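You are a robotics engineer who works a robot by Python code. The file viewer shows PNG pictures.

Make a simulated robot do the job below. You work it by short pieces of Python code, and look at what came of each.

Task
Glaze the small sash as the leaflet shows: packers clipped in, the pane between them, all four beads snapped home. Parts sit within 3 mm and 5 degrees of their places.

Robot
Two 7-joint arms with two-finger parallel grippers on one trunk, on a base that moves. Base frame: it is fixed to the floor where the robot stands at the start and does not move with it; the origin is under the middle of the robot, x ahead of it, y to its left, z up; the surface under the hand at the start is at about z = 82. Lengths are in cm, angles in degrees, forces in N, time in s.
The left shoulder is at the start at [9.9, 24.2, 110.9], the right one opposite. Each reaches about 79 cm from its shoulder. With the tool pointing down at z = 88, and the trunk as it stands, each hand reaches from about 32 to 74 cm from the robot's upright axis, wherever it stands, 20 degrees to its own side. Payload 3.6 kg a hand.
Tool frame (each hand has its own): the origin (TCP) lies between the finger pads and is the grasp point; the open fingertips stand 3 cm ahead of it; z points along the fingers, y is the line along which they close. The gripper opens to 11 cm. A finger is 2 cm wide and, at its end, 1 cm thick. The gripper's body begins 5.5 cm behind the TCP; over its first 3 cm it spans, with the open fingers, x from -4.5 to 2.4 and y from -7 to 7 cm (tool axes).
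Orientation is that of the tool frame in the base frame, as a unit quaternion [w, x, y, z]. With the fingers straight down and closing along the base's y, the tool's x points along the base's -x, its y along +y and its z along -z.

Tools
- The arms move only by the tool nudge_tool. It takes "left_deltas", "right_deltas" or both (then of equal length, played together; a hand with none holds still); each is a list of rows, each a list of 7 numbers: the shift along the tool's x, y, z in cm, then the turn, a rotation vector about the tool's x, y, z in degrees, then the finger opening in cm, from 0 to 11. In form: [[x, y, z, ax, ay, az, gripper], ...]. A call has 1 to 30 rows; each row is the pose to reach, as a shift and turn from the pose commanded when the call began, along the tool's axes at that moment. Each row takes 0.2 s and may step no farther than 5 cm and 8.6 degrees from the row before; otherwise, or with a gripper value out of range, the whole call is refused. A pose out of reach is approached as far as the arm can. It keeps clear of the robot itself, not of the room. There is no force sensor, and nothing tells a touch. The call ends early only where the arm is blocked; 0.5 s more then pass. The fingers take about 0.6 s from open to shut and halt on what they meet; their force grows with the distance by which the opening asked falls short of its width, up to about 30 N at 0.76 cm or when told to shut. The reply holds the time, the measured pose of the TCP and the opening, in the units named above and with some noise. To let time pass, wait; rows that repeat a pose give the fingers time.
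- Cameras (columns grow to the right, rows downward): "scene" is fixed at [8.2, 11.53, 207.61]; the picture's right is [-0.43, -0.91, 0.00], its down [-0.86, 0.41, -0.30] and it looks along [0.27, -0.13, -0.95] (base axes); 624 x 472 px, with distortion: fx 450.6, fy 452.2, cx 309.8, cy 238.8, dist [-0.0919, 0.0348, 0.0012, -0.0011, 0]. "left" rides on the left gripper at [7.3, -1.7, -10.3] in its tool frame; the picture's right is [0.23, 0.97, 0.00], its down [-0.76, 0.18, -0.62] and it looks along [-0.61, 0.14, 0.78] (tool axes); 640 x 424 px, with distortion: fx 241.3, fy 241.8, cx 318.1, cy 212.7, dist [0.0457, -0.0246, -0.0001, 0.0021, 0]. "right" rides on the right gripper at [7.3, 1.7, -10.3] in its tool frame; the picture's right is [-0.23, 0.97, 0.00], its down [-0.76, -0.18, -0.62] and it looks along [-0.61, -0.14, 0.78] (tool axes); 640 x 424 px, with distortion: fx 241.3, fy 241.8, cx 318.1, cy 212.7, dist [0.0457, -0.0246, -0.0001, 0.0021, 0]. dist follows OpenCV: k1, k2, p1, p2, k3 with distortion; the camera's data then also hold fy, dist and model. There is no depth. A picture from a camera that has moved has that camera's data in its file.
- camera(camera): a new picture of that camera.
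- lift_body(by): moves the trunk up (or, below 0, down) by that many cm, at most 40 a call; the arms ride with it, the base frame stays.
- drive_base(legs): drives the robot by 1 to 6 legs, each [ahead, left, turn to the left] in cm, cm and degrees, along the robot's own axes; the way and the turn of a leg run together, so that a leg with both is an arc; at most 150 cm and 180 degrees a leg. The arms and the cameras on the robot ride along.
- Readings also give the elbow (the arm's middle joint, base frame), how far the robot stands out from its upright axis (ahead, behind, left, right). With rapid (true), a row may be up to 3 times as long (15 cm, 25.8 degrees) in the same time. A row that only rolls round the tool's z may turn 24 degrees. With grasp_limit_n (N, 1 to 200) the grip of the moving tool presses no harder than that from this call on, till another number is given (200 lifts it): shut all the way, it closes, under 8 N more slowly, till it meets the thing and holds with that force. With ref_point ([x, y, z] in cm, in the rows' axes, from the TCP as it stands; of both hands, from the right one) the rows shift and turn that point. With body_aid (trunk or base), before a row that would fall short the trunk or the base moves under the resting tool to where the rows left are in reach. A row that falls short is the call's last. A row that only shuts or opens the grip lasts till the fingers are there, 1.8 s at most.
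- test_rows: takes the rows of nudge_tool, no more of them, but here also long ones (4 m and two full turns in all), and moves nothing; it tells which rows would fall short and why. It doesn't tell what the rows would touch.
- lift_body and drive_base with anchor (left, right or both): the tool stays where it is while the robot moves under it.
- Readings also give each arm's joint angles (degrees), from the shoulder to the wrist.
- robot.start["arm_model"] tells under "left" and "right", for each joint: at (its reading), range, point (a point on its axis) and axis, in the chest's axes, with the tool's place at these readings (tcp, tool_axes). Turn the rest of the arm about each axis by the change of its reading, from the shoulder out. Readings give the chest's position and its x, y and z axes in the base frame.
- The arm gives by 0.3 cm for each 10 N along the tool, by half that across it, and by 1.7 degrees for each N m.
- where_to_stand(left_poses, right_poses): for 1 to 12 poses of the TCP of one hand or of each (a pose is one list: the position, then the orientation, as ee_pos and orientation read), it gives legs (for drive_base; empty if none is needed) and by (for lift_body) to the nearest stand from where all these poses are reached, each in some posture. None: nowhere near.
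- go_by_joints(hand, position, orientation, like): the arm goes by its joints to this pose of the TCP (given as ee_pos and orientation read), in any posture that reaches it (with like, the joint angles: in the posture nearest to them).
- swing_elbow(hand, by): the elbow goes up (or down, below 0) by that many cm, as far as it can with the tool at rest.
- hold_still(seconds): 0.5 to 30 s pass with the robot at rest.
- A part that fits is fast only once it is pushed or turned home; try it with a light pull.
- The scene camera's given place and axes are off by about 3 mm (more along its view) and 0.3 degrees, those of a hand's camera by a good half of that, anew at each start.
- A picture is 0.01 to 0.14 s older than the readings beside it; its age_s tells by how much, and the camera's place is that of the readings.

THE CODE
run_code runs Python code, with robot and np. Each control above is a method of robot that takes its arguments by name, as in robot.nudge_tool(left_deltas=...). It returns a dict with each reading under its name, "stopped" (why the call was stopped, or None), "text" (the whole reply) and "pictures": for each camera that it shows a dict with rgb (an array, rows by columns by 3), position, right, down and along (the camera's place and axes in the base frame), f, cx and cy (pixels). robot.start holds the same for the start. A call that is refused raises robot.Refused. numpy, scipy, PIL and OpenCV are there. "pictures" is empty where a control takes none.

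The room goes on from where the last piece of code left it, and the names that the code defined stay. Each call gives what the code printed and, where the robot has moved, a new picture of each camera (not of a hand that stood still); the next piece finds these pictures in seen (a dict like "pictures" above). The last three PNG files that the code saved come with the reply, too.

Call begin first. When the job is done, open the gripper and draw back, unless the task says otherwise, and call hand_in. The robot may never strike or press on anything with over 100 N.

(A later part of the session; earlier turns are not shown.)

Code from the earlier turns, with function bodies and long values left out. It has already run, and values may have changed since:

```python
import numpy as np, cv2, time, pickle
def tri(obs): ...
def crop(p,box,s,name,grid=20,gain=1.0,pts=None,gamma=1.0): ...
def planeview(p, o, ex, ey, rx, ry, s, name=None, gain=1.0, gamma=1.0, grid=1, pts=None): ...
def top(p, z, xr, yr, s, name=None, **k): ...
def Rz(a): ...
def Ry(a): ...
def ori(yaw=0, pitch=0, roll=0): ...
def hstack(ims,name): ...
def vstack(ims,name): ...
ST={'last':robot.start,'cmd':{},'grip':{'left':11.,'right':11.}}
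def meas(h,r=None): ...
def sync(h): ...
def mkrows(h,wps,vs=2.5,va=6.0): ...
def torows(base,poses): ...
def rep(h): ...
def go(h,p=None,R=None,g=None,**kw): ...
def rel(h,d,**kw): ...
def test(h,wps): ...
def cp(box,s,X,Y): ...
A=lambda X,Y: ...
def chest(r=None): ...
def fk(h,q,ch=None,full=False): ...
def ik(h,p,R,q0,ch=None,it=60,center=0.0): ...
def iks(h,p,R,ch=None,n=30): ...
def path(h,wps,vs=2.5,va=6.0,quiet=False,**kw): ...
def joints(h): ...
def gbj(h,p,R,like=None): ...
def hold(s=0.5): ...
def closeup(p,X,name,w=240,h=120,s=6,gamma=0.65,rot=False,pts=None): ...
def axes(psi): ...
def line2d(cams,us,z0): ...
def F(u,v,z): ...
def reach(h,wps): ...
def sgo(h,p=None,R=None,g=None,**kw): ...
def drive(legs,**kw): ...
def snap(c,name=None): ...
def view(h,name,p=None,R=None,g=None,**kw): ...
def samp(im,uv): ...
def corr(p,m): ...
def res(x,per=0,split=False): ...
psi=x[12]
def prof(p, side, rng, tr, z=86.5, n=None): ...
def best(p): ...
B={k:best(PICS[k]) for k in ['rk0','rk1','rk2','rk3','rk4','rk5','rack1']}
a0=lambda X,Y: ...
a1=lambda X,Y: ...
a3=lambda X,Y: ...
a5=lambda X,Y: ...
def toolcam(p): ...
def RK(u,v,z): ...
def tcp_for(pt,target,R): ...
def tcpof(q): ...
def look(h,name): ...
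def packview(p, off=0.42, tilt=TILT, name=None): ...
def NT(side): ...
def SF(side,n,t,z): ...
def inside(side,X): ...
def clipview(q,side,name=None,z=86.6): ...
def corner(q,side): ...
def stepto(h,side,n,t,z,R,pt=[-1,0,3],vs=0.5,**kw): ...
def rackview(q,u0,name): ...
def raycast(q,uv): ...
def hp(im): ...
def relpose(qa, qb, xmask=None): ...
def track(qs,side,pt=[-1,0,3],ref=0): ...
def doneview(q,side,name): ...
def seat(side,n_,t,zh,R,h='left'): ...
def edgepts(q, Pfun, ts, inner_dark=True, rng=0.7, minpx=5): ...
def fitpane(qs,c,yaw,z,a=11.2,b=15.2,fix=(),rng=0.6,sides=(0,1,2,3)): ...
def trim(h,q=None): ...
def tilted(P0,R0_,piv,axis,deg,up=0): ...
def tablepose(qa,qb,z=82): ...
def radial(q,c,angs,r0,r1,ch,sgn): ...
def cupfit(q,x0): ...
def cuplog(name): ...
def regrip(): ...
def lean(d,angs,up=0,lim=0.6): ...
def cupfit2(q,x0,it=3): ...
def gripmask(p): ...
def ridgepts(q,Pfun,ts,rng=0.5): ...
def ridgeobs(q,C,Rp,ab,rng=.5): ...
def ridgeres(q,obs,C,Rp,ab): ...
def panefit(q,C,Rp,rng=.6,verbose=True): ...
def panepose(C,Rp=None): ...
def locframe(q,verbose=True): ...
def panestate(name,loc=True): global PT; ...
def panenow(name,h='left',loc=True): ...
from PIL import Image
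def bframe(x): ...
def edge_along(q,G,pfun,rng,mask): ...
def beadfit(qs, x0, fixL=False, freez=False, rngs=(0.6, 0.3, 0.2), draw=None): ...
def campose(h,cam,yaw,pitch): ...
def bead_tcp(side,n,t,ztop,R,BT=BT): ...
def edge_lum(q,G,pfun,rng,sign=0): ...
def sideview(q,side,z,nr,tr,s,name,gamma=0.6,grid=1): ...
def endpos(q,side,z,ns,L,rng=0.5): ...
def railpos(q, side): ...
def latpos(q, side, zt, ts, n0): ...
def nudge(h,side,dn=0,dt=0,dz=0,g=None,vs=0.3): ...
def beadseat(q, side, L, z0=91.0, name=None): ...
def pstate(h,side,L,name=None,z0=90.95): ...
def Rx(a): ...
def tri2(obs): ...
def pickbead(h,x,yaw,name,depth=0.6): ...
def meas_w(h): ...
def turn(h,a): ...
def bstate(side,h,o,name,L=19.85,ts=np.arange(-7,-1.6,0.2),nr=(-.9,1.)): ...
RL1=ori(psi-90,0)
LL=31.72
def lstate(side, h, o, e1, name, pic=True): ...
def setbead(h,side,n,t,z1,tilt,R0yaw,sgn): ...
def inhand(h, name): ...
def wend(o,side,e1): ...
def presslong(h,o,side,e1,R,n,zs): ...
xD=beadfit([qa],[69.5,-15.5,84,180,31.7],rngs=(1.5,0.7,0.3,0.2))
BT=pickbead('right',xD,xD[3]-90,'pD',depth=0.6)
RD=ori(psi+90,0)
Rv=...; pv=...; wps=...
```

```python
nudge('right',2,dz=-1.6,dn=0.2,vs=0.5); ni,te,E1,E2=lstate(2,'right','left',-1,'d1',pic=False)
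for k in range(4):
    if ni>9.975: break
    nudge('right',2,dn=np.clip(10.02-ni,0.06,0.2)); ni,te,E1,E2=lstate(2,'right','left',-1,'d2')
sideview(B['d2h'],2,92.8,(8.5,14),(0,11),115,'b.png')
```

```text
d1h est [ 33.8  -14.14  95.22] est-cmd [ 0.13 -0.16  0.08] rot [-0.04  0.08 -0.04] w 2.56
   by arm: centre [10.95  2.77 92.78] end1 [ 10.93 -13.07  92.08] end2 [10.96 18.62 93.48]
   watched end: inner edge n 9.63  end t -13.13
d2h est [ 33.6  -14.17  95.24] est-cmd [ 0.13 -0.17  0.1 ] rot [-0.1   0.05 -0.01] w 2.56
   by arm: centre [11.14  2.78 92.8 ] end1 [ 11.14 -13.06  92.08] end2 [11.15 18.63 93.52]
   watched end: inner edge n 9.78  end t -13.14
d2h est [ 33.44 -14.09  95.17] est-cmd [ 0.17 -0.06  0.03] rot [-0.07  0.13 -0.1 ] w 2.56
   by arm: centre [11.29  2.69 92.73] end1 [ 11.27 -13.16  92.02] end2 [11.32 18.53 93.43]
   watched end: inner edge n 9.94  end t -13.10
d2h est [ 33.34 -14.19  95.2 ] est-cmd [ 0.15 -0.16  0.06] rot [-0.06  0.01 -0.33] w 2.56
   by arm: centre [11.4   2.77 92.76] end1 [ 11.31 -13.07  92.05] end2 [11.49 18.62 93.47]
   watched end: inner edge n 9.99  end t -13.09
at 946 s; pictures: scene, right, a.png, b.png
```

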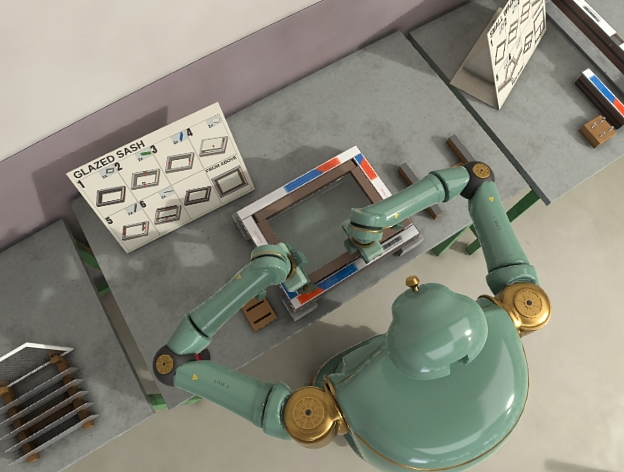

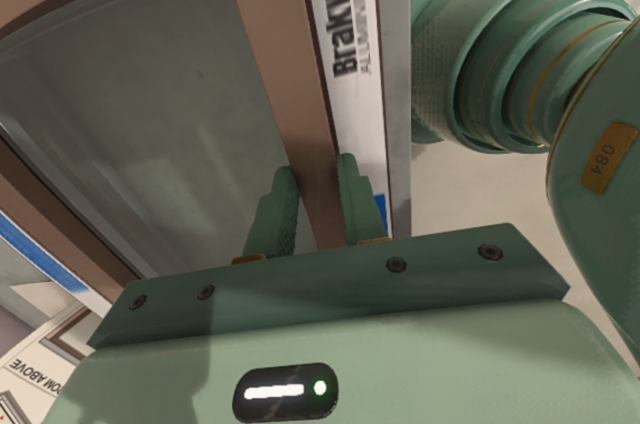

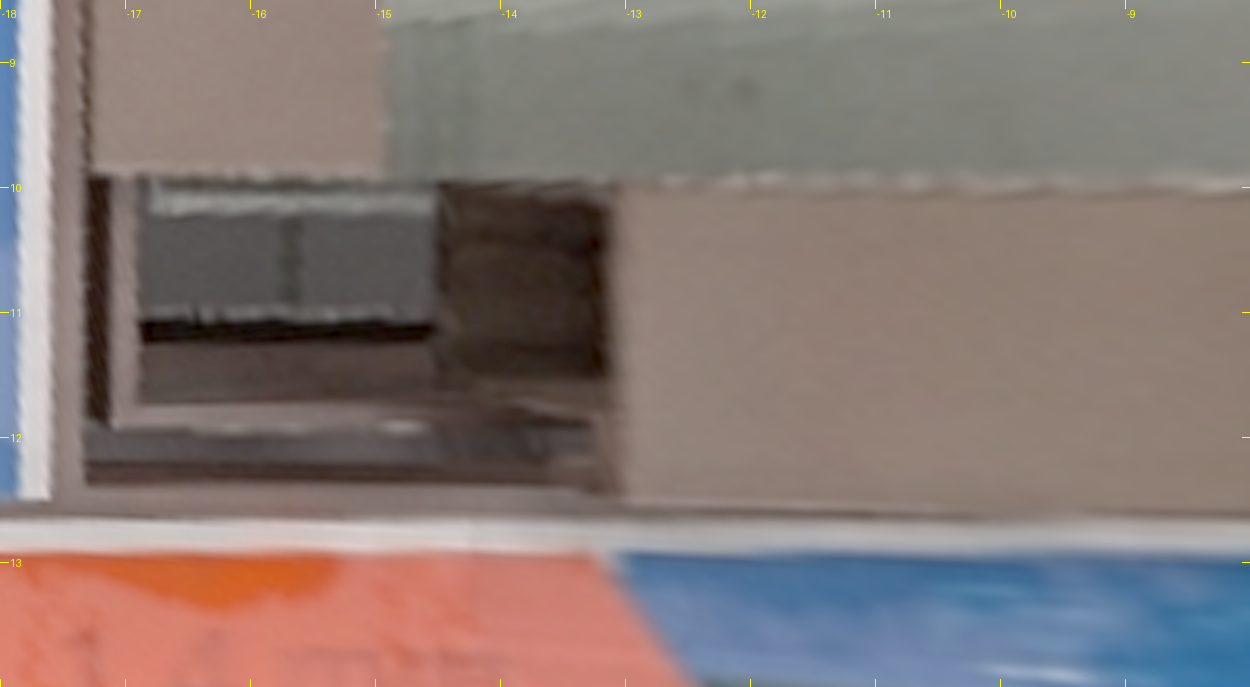

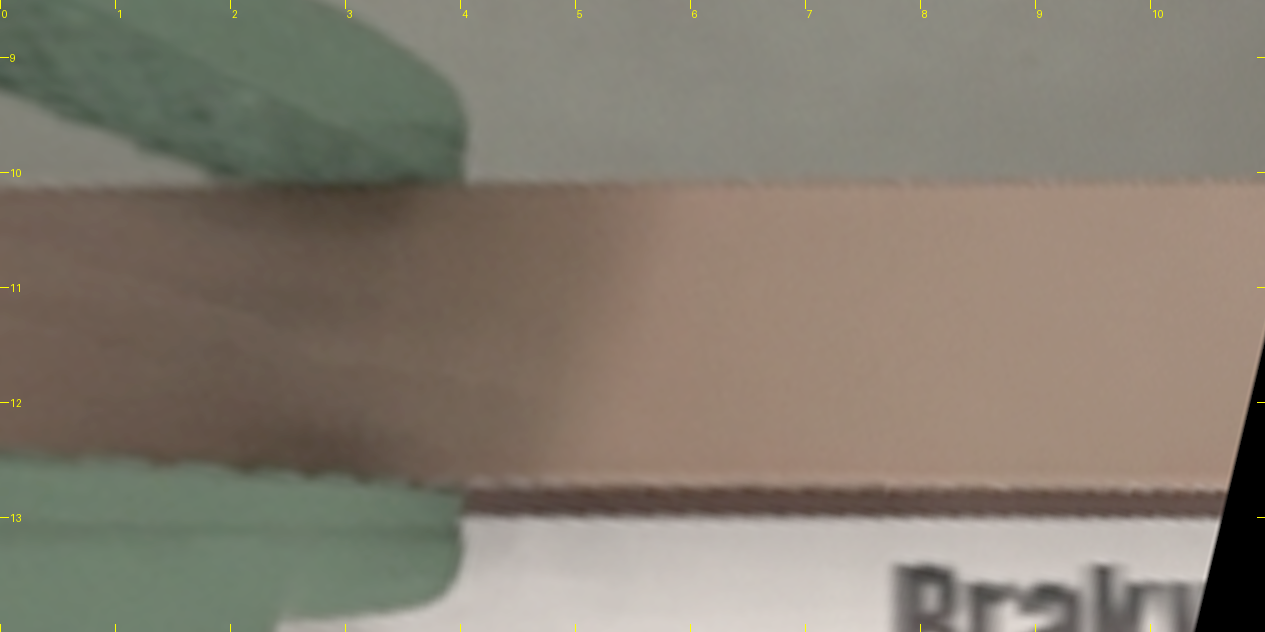

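```python
for d in (-0.65,-0.5,-0.7,-0.6):
    t0=te; nudge('right',2,dt=d,vs=0.2); ni,te,E1,E2=lstate(2,'right','left',-1,'d3')
    if inside(2,tcpof(B['d3h'])[0])[1]-inside(2,ST['cmd']['right'][0])[1]>0.38: print('held back'); break
else:
    for d in (-0.2,-0.15,-0.1):
        nudge('right',2,dt=d,vs=0.2); print('cmd',np.round(inside(2,ST['cmd']['right'][0]),2)); ni,te,E1,E2=lstate(2,'right','left',-1,'d4')
```

```text
d3h est [ 33.22 -13.53  95.17] est-cmd [ 0.1  -0.15  0.03] rot [-0.07 -0.08 -0.34] w 2.56
   by arm: centre [11.44  2.11 92.73] end1 [ 11.34 -13.73  92.02] end2 [11.53 17.95 93.44]
   watched end: inner edge n 10.00  end t -13.76
d3h est [ 33.19 -12.96  95.13] est-cmd [ 0.13 -0.06 -0.01] rot [-0.16 -0.03 -0.21] w 2.56
   by arm: centre [11.41  1.54 92.69] end1 [ 11.35 -14.31  91.95] end2 [11.47 17.38 93.43]
   watched end: inner edge n 10.01  end t -14.25
d3h est [ 33.18 -12.34  95.13] est-cmd [ 0.19 -0.15 -0.  ] rot [-0.1   0.01 -0.34] w 2.56
   by arm: centre [11.36  0.92 92.7 ] end1 [ 11.26 -14.92  91.98] end2 [11.45 16.77 93.41]
   watched end: inner edge n 10.01  end t -14.92
d3h est [ 33.07 -11.77  95.11] est-cmd [ 0.16 -0.17 -0.03] rot [-0.11 -0.18 -0.38] w 2.56
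   by arm: centre [11.39  0.34 92.67] end1 [ 11.28 -15.5   91.94] end2 [11.49 16.19 93.4 ]
   watched end: inner edge n 9.98  end t -15.51
cmd [11.53 -0.12 95.14]
d4h est [ 33.11 -11.51  95.14] est-cmd [ 0.22 -0.11  0.  ] rot [-0.11 -0.08 -0.3 ] w 2.56
   by arm: centre [11.33  0.09 92.7 ] end1 [ 11.24 -15.75  91.98] end2 [11.41 15.93 93.43]
   watched end: inner edge n 9.99  end t -15.72
cmd [11.53 -0.27 95.14]
d4h est [ 33.05 -11.41  95.07] est-cmd [ 0.17 -0.15 -0.07] rot [-0.02 -0.13 -0.24] w 2.56
   by arm: centre [11.37 -0.03 92.63] end1 [ 11.3  -15.87  91.93] end2 [11.44 15.82 93.33]
   watched end: inner edge n 10.00  end t -15.91
cmd [11.53 -0.37 95.14]
d4h est [ 33.02 -11.28  95.15] est-cmd [ 0.16 -0.13  0.01] rot [-0.18 -0.09 -0.2 ] w 2.56
   by arm: centre [11.39 -0.15 92.71] end1 [ 11.33 -15.99  91.97] end2 [11.44 15.7  93.45]
   watched end: inner edge n 9.99  end t -15.96
at 955 s; pictures: scene, right, a.png
```

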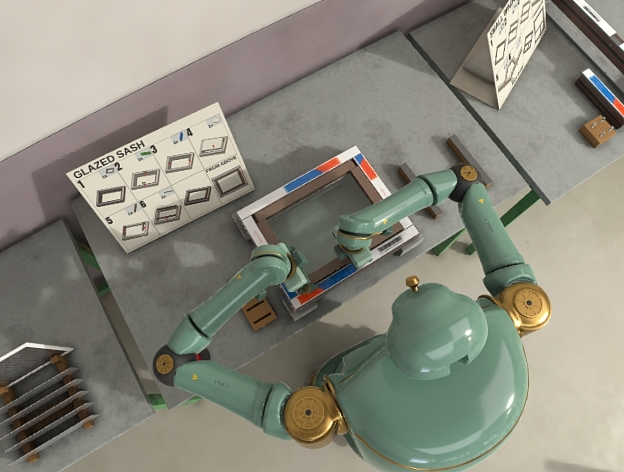

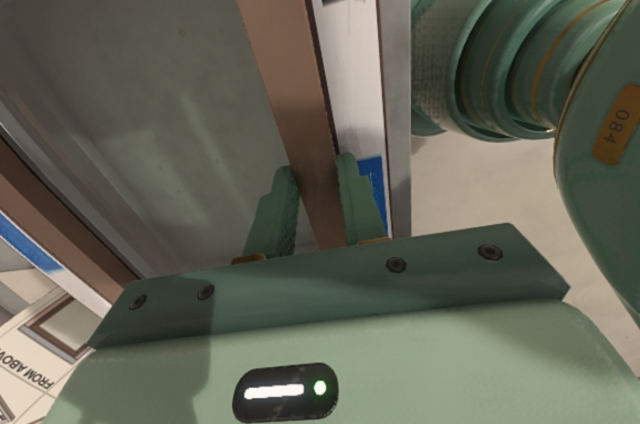

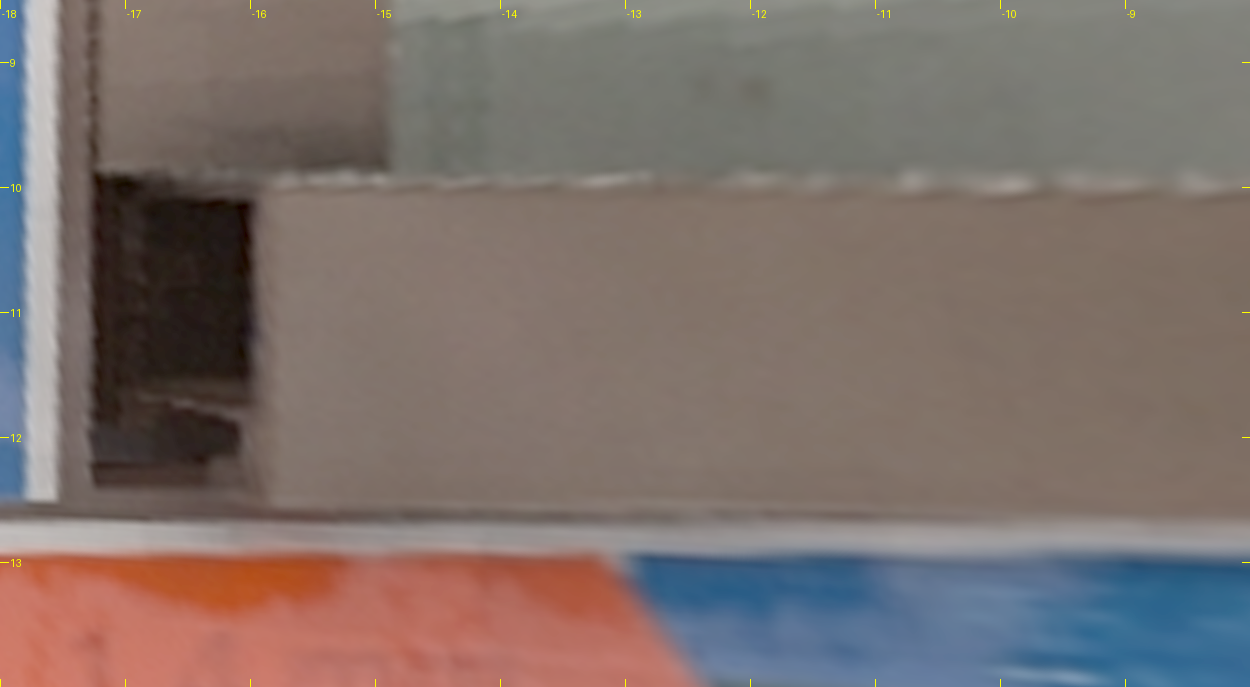

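```python
nudge('right',2,dt=-0.1,dn=-0.05,vs=0.2); print('cmd',np.round(inside(2,ST['cmd']['right'][0]),2)); ni,te,E1,E2=lstate(2,'right','left',-1,'d4',pic=False)
nudge('right',2,dt=-0.08,vs=0.2); print('cmd',np.round(inside(2,ST['cmd']['right'][0]),2)); ni,te,E1,E2=lstate(2,'right','left',-1,'d4',pic=False)
cc=inside(2,ST['cmd']['right'][0]+ST['cmd']['right'][1]@BT); print('cmd centre',cc, cc[2]-LL/2*np.sin(np.radians(2.5)))
for tilt in (2.0,1.6,1.2):
    setbead('right',2,cc[0],cc[1],91.85,tilt,psi+90,-1); print('tilt',tilt); ni,te,E1,E2=lstate(2,'right','left',-1,'d5')
sideview(B['d5h'],2,92.3,(8.5,14),(-2,9),115,'b.png')
```

```text
cmd [11.48 -0.47 95.14]
d4h est [ 32.95 -11.25  95.18] est-cmd [ 0.04 -0.2   0.04] rot [-0.17  0.09 -0.12] w 2.56
   by arm: centre [11.47 -0.19 92.74] end1 [ 11.43 -16.03  92.01] end2 [11.5  15.66 93.48]
   watched end: inner edge n 9.99  end t -16.05
cmd [11.48 -0.55 95.14]
d4h est [ 32.94 -11.24  95.19] est-cmd [ 0.05 -0.27  0.05] rot [-0.25  0.11 -0.13] w 2.56
   by arm: centre [11.47 -0.19 92.75] end1 [ 11.43 -16.04  91.99] end2 [11.5  15.65 93.51]
   watched end: inner edge n 9.99  end t -16.03
cmd centre [11.48 -0.48 92.7 ] 92.00819651638578
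tilt 2.0
d5h est [ 33.   -11.25  94.86] est-cmd [ 0.1  -0.27  0.02] rot [-0.26 -0.04 -0.04] w 2.56
   by arm: centre [11.41 -0.19 92.43] end1 [ 11.4  -16.04  91.8 ] end2 [11.42 15.65 93.05]
   watched end: inner edge n 9.98  end t nan
tilt 1.6
d5h est [ 33.02 -11.34  94.76] est-cmd [ 0.12 -0.34  0.03] rot [-0.28 -0.22  0.01] w 2.56
   by arm: centre [11.39 -0.12 92.32] end1 [ 11.39 -15.97  91.79] end2 [11.39 15.73 92.85]
   watched end: inner edge n 10.00  end t -15.86
tilt 1.2
d5h est [ 33.1  -11.26  94.68] est-cmd [ 0.2  -0.24  0.06] rot [-0.35 -0.07 -0.04] w 2.56
   by arm: centre [11.31 -0.2  92.24] end1 [ 11.3  -16.06  91.81] end2 [11.32 15.65 92.67]
   watched end: inner edge n 9.99  end t nan
at 961 s; pictures: scene, right, a.png, b.png
```

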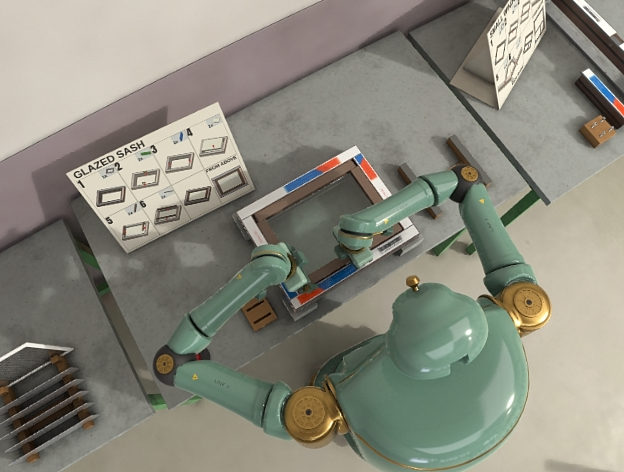

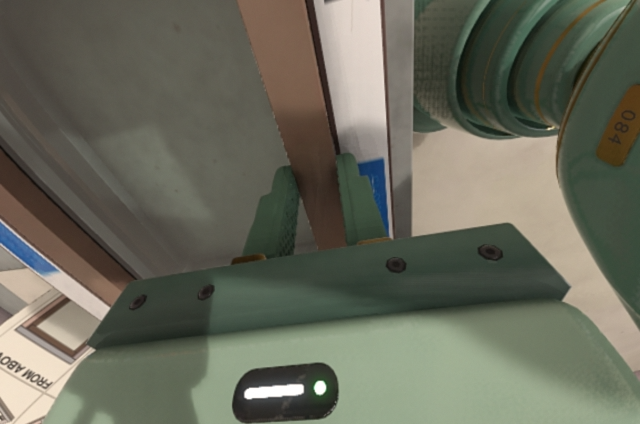

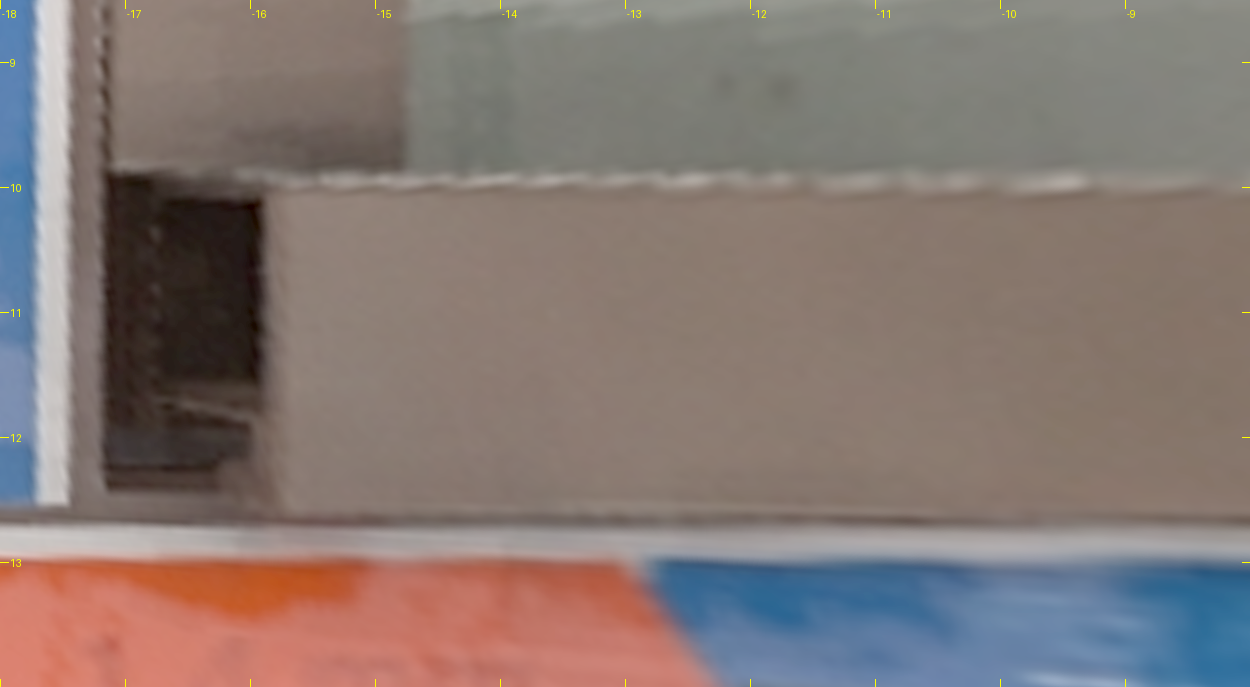

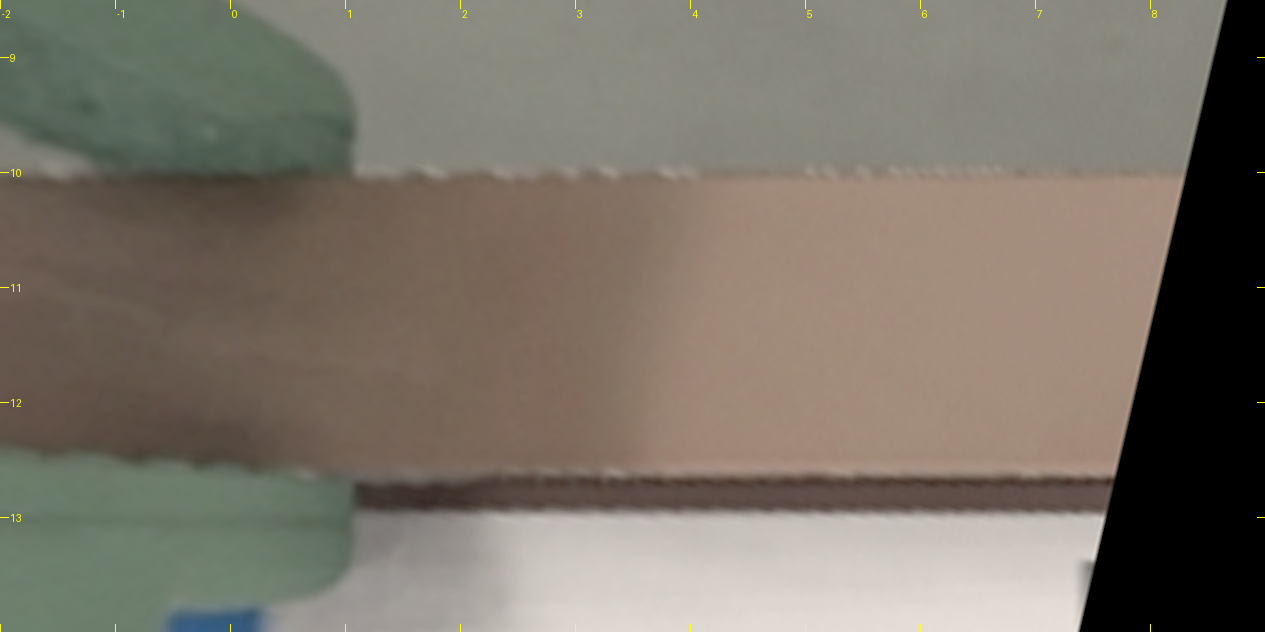

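```python
for tilt,z1 in ((0.9,91.8),(0.6,91.7),(0.4,91.62)):
    setbead('right',2,cc[0],cc[1]+0.1,z1,tilt,psi+90,-1); print('tilt',tilt); ni,te,E1,E2=lstate(2,'right','left',-1,'d6')
sideview(B['d6h'],2,91.75,(8.5,14),(-2,9),115,'b.png')
Image.fromarray(np.hstack([B['d0h']['rgb'][:260,210:430],B['d6h']['rgb'][:260,210:430]])).resize((1320,780),Image.LANCZOS).save('c.png')
```

```text
tilt 0.9
d6h est [ 33.02 -11.35  94.57] est-cmd [ 0.11 -0.22  0.08] rot [-0.27 -0.13  0.03] w 2.56
   by arm: centre [11.39 -0.14 92.13] end1 [ 11.4  -16.    91.81] end2 [11.39 15.72 92.46]
   watched end: inner edge n 10.00  end t -15.88
tilt 0.6
d6h est [ 32.95 -11.35  94.33] est-cmd [ 0.03 -0.2   0.02] rot [-0.3  -0.05  0.08] w 2.56
   by arm: centre [11.47 -0.16 91.88] end1 [ 11.49 -16.02  91.63] end2 [11.45 15.7  92.14]
   watched end: inner edge n 10.02  end t -16.14
tilt 0.4
d6h est [ 33.04 -11.41  94.3 ] est-cmd [ 0.13 -0.25  0.13] rot [-0.04 -0.36  0.06] w 2.56
   by arm: centre [11.37 -0.11 91.86] end1 [ 11.38 -15.97  91.73] end2 [11.35 15.75 91.99]
   watched end: inner edge n 10.02  end t nan
at 964 s; pictures: scene, right, a.png, b.png, c.png
```

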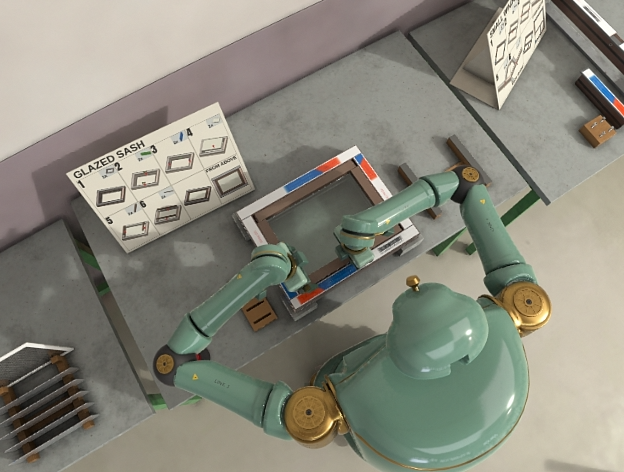

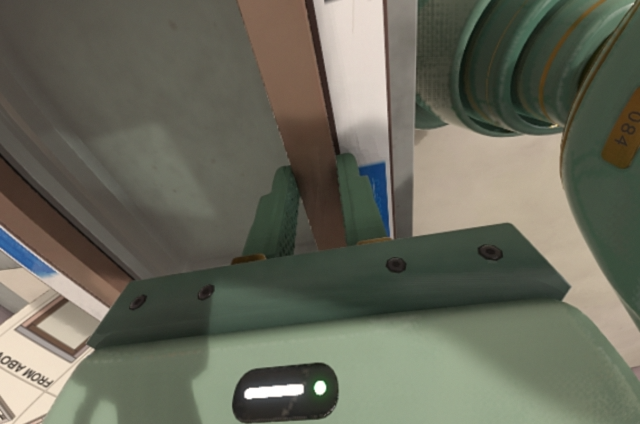

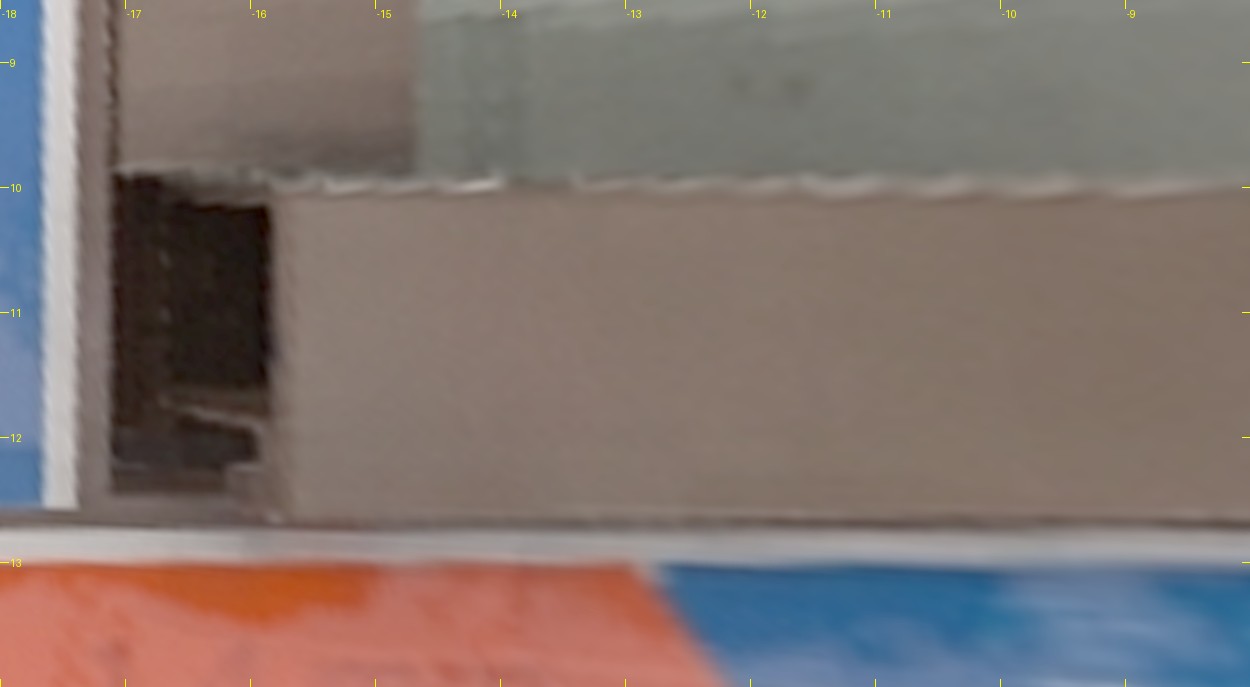

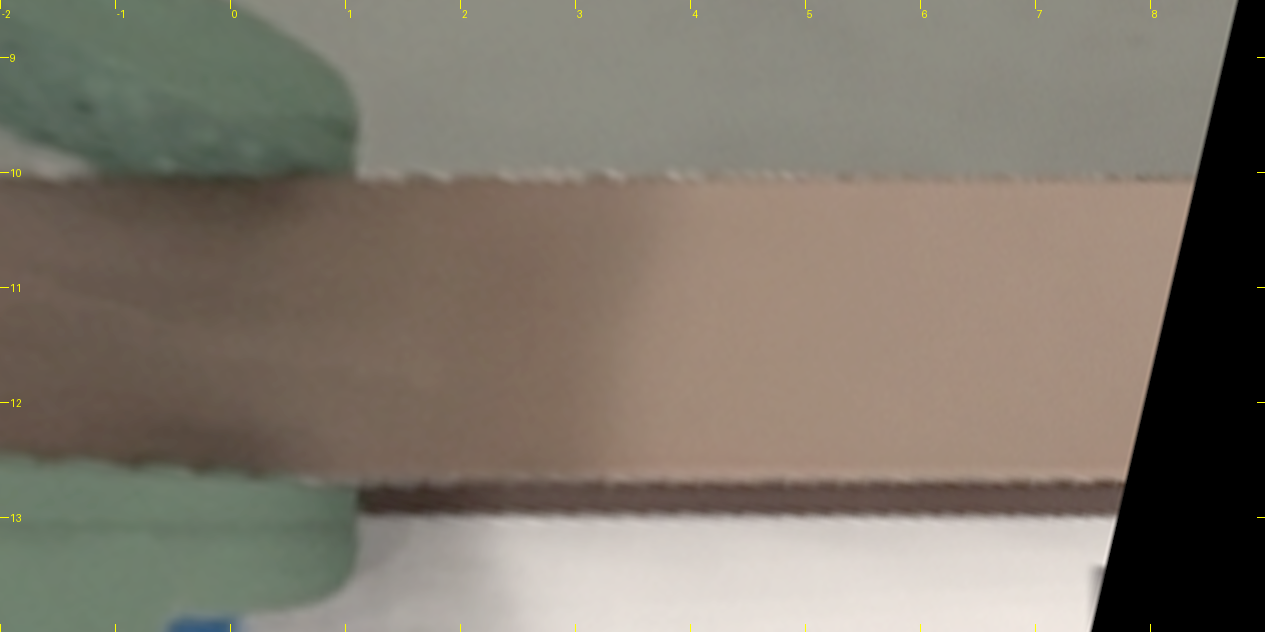

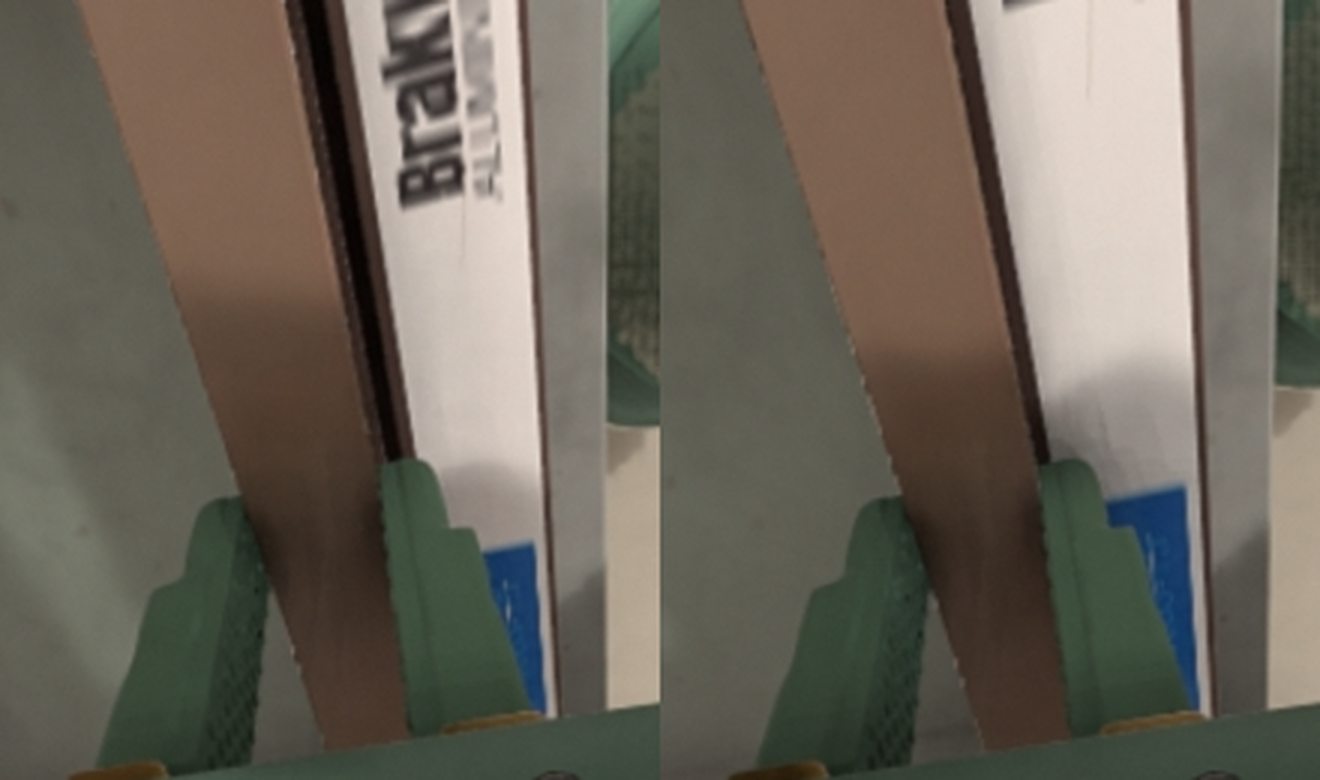

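```python
nudge('right',2,dz=-0.05,dt=0.13,dn=-0.04); lstate(2,'right','left',-1,'d7',pic=False)
go('right',None,None,2.95); hold(); ql=look('right','d8h'); qo,te,ni=wend('left',2,-1); print(te,ni)
sideview(qo,2,90.97,(8.5,14),(-18,-8),125,'a.png')
sideview(ql,2,90.97,(8.5,14),(-2,9),115,'b.png')
```

```text
d7h est [ 33.03 -11.3   94.22] est-cmd [ 0.06 -0.02  0.1 ] rot [ 0.08 -0.3   0.09] w 2.56
   by arm: centre [11.37 -0.23 91.78] end1 [ 11.4  -16.09  91.69] end2 [11.35 15.63 91.88]
   watched end: inner edge n 10.04  end t -16.52
right t 965.7 pos [ 32.98 -11.33  94.12] err [ 0.01 -0.05 -0.  ] rot err [-0.33 -0.08  0.16] w 2.96
d8h est [ 33.02 -11.35  94.15] est-cmd [ 0.05 -0.07  0.03] rot [-0.44 -0.05  0.14] w 2.96
-15.972 9.988
at 967 s; pictures: scene, right, a.png, b.png
```

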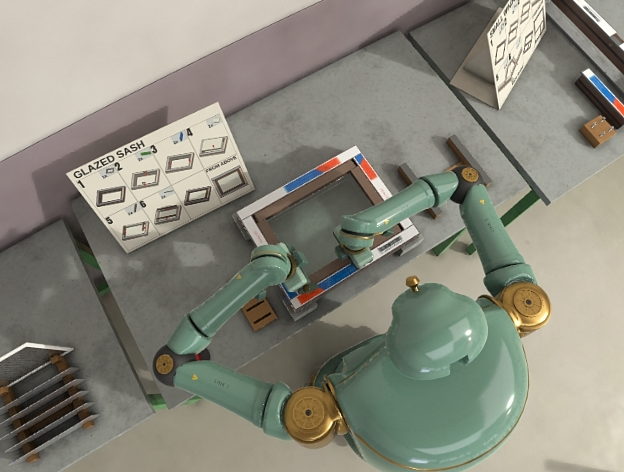

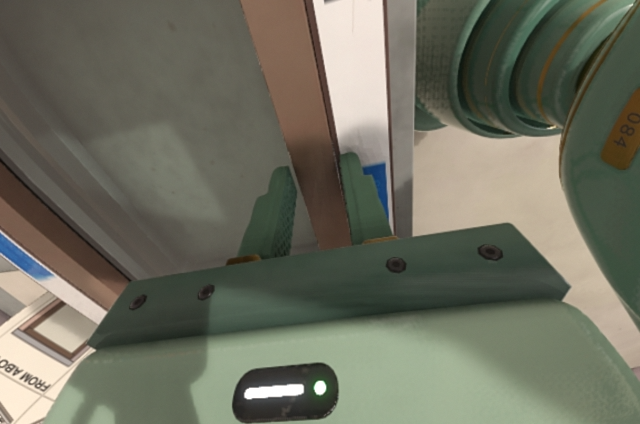

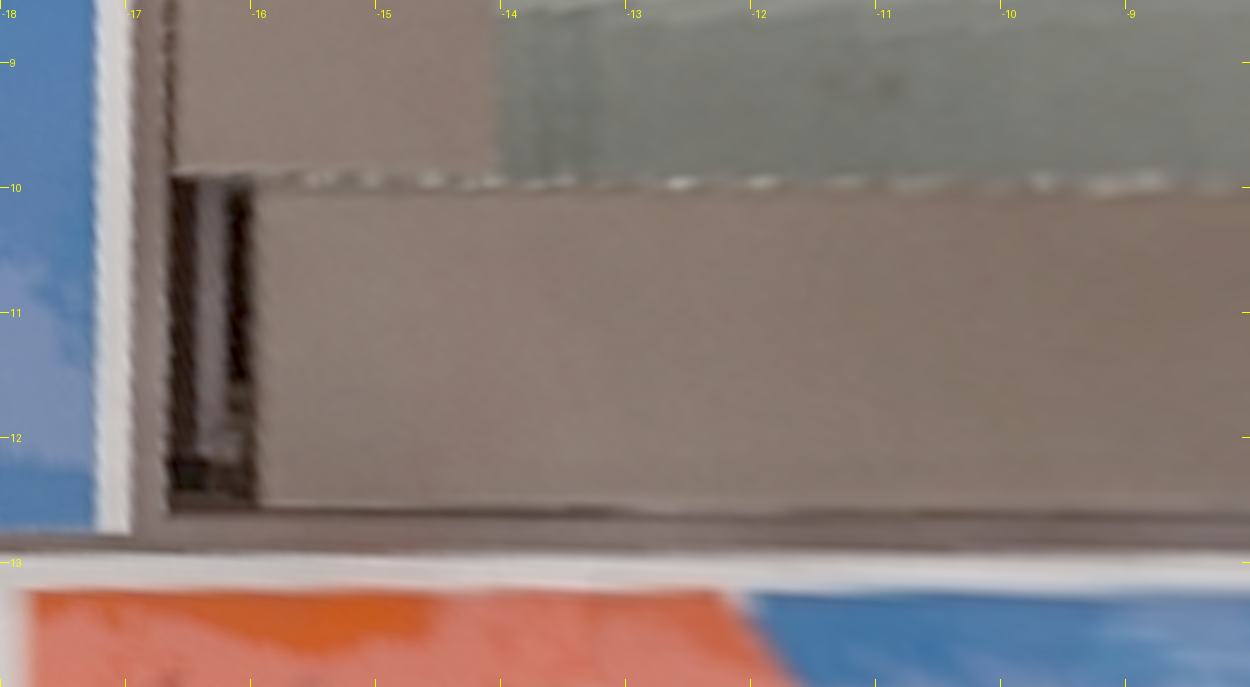

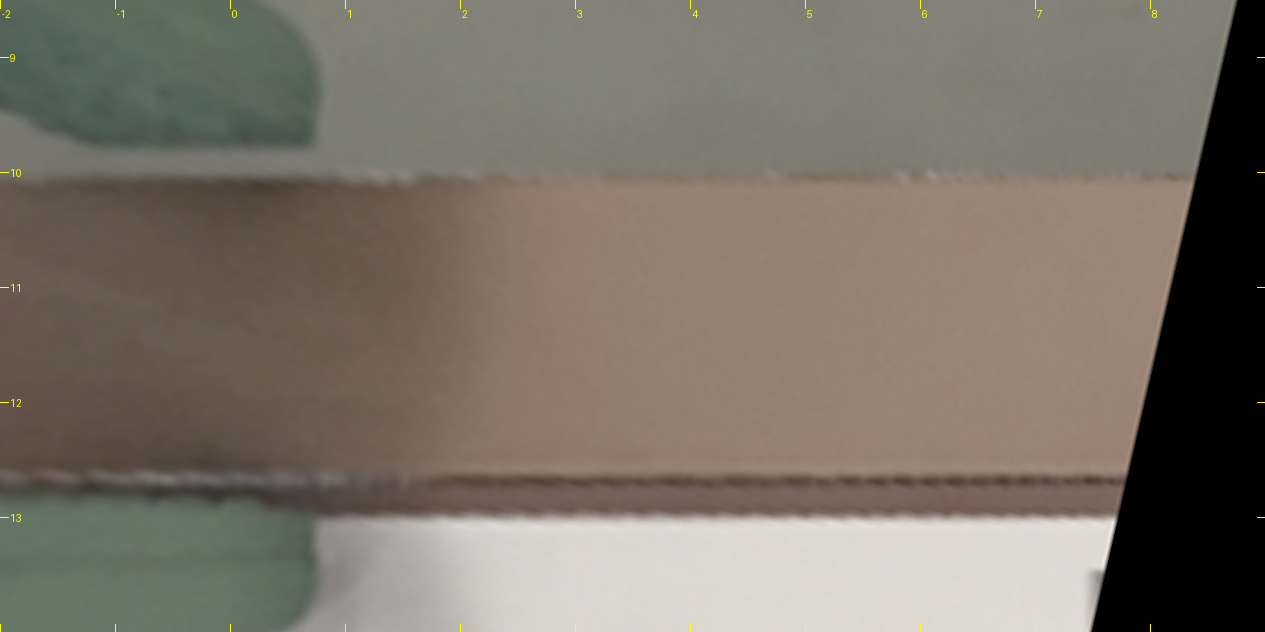

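```python
go('right',None,None,4.0,quiet=True); nudge('right',2,dz=1.5,vs=0.7); go('right',None,RD,0,quiet=True)
def presslong(h,o,side,e1,R,n,zs):
    for z in zs:
        go(h,SF(side,n,0,z+3),R,0,quiet=True,vs=0.4); hold(); Pm,Rm=meas(h); tm=Pm+Rm@np.array([0,0,3.])
        ph=snap(h); qh=locframe(best(ph),verbose=False); P,Rr=tcpof(qh); tv=P+Rr@np.array([0,0,3.])
        qo,te,ni=wend(o,side,e1); print('cmd z',z,'arm',np.round(inside(side,tm),2),'vis',np.round(inside(side,tv),2),'end t',te,'inner',ni)
    return qo
qo=presslong('right','left',2,-1,RD,11.35,(91.6,91.2,91.05,90.92,90.8,90.65,90.4,90.1,91.6))
qo=presslong('right','left',2,-1,RD,9.4,(91.6,91.1,90.9,90.75,91.8))
sideview(qo,2,90.97,(8.5,14),(-18,-8),125,'a.png')
```

```text
cmd z 91.6 arm [11.37  0.15 91.6 ] vis [11.28  0.15 91.59] end t -15.968 inner 9.982
cmd z 91.2 arm [11.36  0.2  91.17] vis [11.25  0.19 91.18] end t -15.966 inner 9.986
cmd z 91.05 arm [11.32  0.14 91.09] vis [11.28  0.06 91.05] end t -15.97 inner 9.988
cmd z 90.92 arm [11.25  0.22 91.01] vis [11.27  0.21 90.97] end t -15.952 inner 10.001
cmd z 90.8 arm [11.25  0.22 91.01] vis [11.27  0.21 90.97] end t -15.939 inner 10.005
cmd z 90.65 arm [11.25  0.22 91.01] vis [11.27  0.21 90.98] end t -15.946 inner 10.01
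cmd z 90.4 arm [11.25  0.21 91.01] vis [11.27  0.21 90.98] end t -15.948 inner 9.991
cmd z 90.1 arm [11.25  0.21 91.01] vis [11.27  0.21 90.98] end t -15.944 inner 9.988
cmd z 91.6 arm [11.41  0.21 91.45] vis [11.33  0.17 91.52] end t -15.937 inner 10.012
cmd z 91.6 arm [ 9.35  0.11 91.55] vis [ 9.28  0.03 91.57] end t -15.938 inner 10.003
cmd z 91.1 arm [ 9.42  0.07 91.16] vis [ 9.33  0.02 91.12] end t -15.938 inner 10.004
cmd z 90.9 arm [ 9.37  0.07 91.07] vis [ 9.34  0.07 90.99] end t -15.931 inner 9.987
cmd z 90.75 arm [ 9.38  0.07 91.06] vis [ 9.33  0.07 90.99] end t -15.937 inner 9.989
cmd z 91.8 arm [ 9.4   0.1  91.86] vis [ 9.3   0.09 91.82] end t -15.931 inner 9.999
at 986 s; pictures: scene, right, a.png
```

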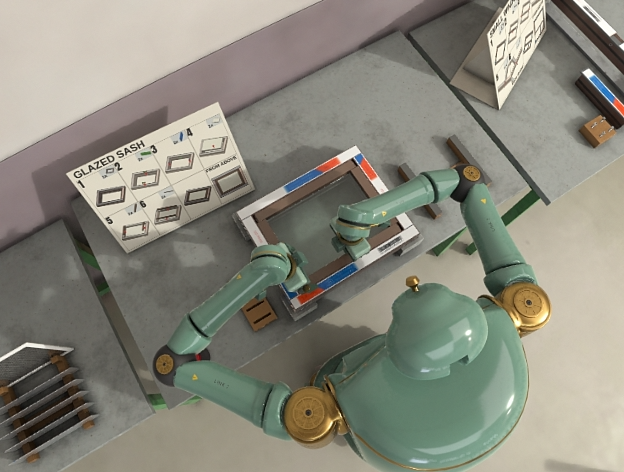

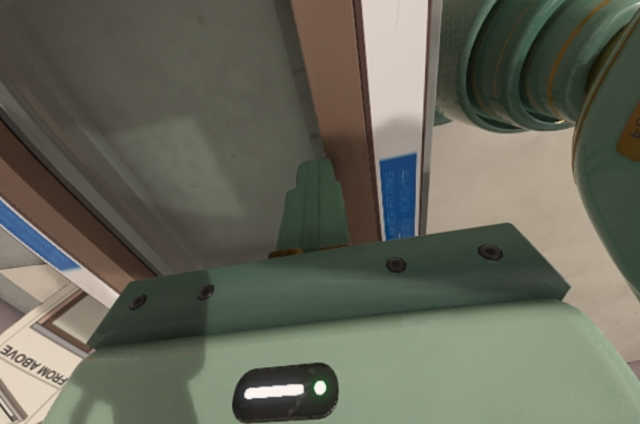

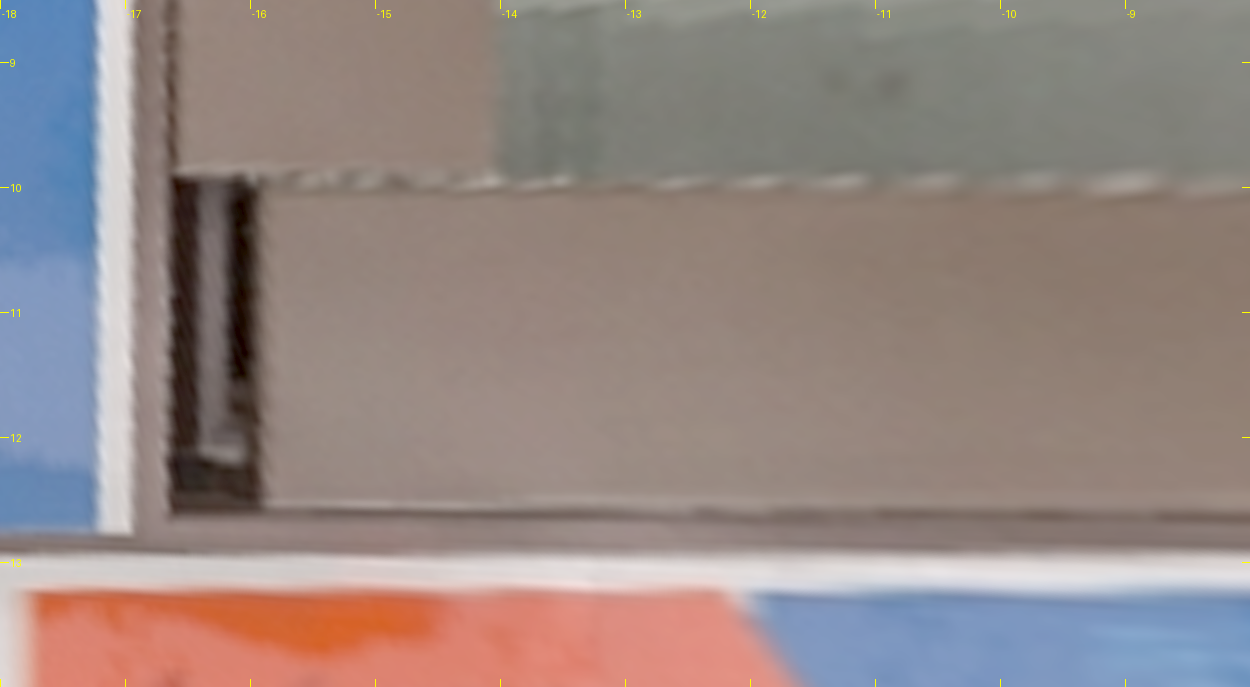

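```python
go('right',SF(2,8,2,99),RD,0,quiet=True,vs=1.2)
go('left',ST['cmd']['left'][0]+[0,2,3],None,10.5,quiet=True)
def touch(h,side,n,t,R,zs):
    for z in zs:
        go(h,SF(side,n,t,z+3),R,0,quiet=True,vs=0.5); hold(); Pm,Rm=meas(h); tm=Pm+Rm@np.array([0,0,3.])
        qh=locframe(best(snap(h)),verbose=False); P,Rr=tcpof(qh); tv=P+Rr@np.array([0,0,3.])
        print(h,side,'cmd z',z,'arm',np.round(inside(side,tm),2),'vis',np.round(inside(side,tv),2))
    return qh
sgo('right',SF(3,13.3,0,96),RD,0,quiet=True)
touch('right',3,13.3,0,RD,(91.5,91.1,90.88,91.6)); 
go('right',SF(3,15.3,0,94.6),RD,0,quiet=True); touch('right',3,15.3,0,RD,(91.1,90.5,91.8))
sgo('right',F(-2,-27,103),ori(psi+90,10),0,quiet=True)
sgo('left',SF(1,13.45,0,97),RL1,0,quiet=True)
touch('left',1,13.45,0,RL1,(91.5,91.1,90.88,91.6))
go('left',SF(1,15.35,0,94.6),RL1,0,quiet=True); touch('left',1,15.35,0,RL1,(91.1,90.5,91.8))
go('left',SF(1,15.35,0,101),RL1,0,quiet=True)
```

```text
right 3 cmd z 91.5 arm [13.53  0.04 91.55] vis [13.53  0.06 91.47]
right 3 cmd z 91.1 arm [13.55  0.13 91.15] vis [13.52  0.06 91.06]
right 3 cmd z 90.88 arm [13.44 -0.08 91.17] vis [13.5   0.02 90.96]
right 3 cmd z 91.6 arm [13.47 -0.06 91.49] vis [13.52 -0.01 91.54]
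right 3 cmd z 91.1 arm [15.44 -0.16 91.16] vis [15.47 -0.14 91.16]
right 3 cmd z 90.5 arm [15.52 -0.14 90.92] vis [15.46 -0.1  90.96]
right 3 cmd z 91.8 arm [15.44  0.02 91.8 ] vis [15.5   0.02 91.8 ]
left 1 cmd z 91.5 arm [13.47 -0.16 91.43] vis [13.39 -0.12 91.39]
left 1 cmd z 91.1 arm [13.5  -0.08 91.12] vis [13.34 -0.03 91.04]
left 1 cmd z 90.88 arm [13.5  -0.12 91.06] vis [13.34 -0.06 90.98]
left 1 cmd z 91.6 arm [13.52  0.19 91.43] vis [13.33  0.03 91.48]
left 1 cmd z 91.1 arm [15.33  0.24 91.06] vis [15.21  0.09 90.99]
left 1 cmd z 90.5 arm [15.34  0.24 91.06] vis [15.21  0.09 90.98]
left 1 cmd z 91.8 arm [15.34  0.05 91.84] vis [15.25  0.05 91.75]
at 1012 s; pictures: scene, right, left
```

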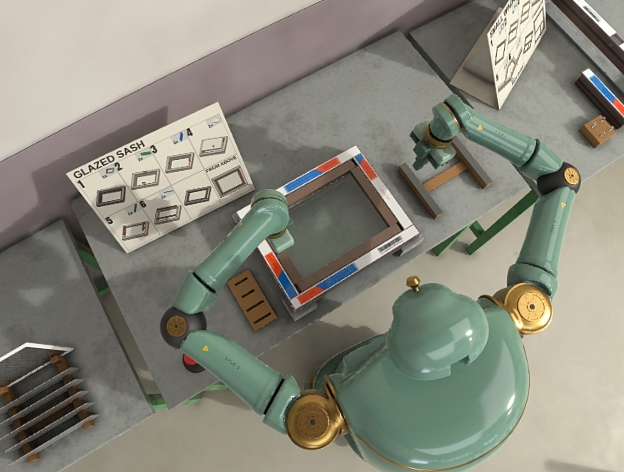

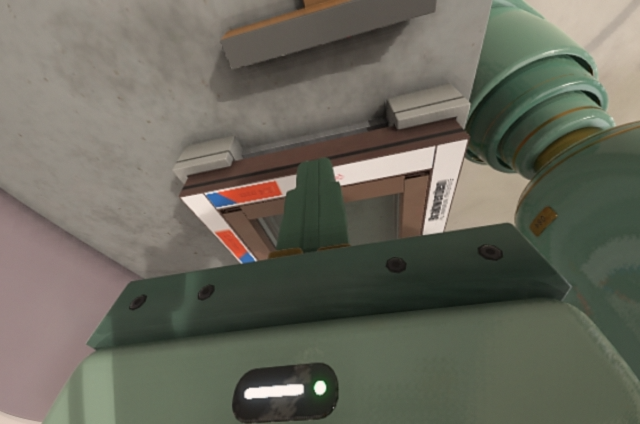

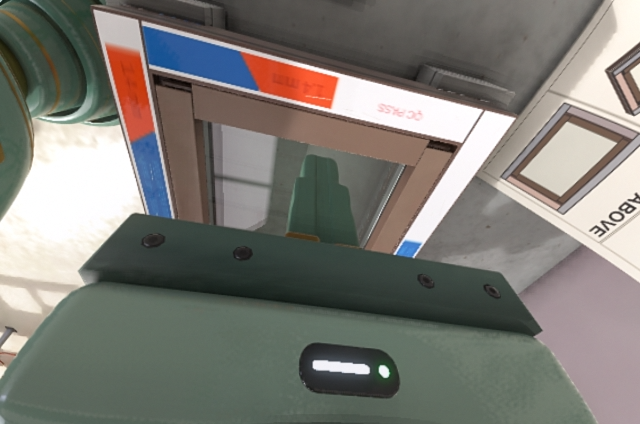

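```python
pv,Rv=campose('left',F(0,17,116),psi-90-10,-5)
sgo('left',pv,Rv,10.8,quiet=True); ql=locframe(look('left','finL'))
pv,Rv=campose('right',F(0,-21,116),psi+90+10,-3)
sgo('left',np.array([40,24,103.]),RL1,10.8,quiet=True)
sgo('right',pv,Rv,10.8,quiet=True); qr=locframe(look('right','finR'))
sgo('right',np.array([44,-42,104.]),ori(psi+80,5),10.8,quiet=True)
ia=sideview(ql,1,90.97,(6,21),(-17,17),38,'a.png'); ib=sideview(qr,3,90.97,(6,21),(-17,17),38,'b.png')
s=snap('scene','fin')
Image.fromarray(np.hstack([robot.start['pictures']['scene']['rgb'],s['rgb']])).resize((1872,708),Image.LANCZOS).save('c.png')
print(ST['last']['text'])
```

```text
finL est [ 43.75   0.31 104.92] est-cmd [0.01 0.02 0.05] rot [-0.05 -0.08 -0.06] w 10.82
  loc [ 0.08  0.06  0.04 -0.01  0.01  0.01] [(0, 27, -0.0), (1, 63, -0.0), (2, 20, 0.0)]
finR est [ 46.4  -24.25 105.4 ] est-cmd [-0.1  -0.09 -0.02] rot [-0.29 -0.19 -0.19] w 10.79
  loc [ 0.   -0.1   0.01  0.02  0.01 -0.  ] [(0, 26, 0.0), (2, 13, 0.01), (3, 63, -0.0)]
time_s: 1020.5
left_ee_pos: [39.93, 24.02, 102.86]
left_orientation: [0.003, 0.667, 0.745, 0.001]
left_width: 10.82
left_joint angles: [104.7, 65.0, -81.2, 109.0, 140.0, -125.8, 4.7]
left_elbow: [17.63, 41.5, 115.95]
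right_ee_pos: [44.01, -42.44, 104.12]
right_orientation: [0.031, -0.683, 0.729, 0.03]
right_width: 10.79
right_joint angles: [108.0, 60.9, -84.1, 99.1, -122.5, 121.5, 92.1]
right_elbow: [20.18, -59.69, 117.34]
right joints allow a turn about the tool's z of: [100.0, -270.0]
trunk travel left (down, up): [-26.2, 50.1]
robot x, y, heading: [-6.02, -9.98, 0.7]
stands out: [57.0, 31.8, 58.1, 56.8]
chest position: [0.46, -9.75, 114.88]
chest axes: [[0.9827, 0.0098, -0.1848], [-0.01, 1.0, 0.0], [0.1848, 0.0018, 0.9828]]
at 1020 s; pictures: scene, right, left, a.png, b.png, c.png
```

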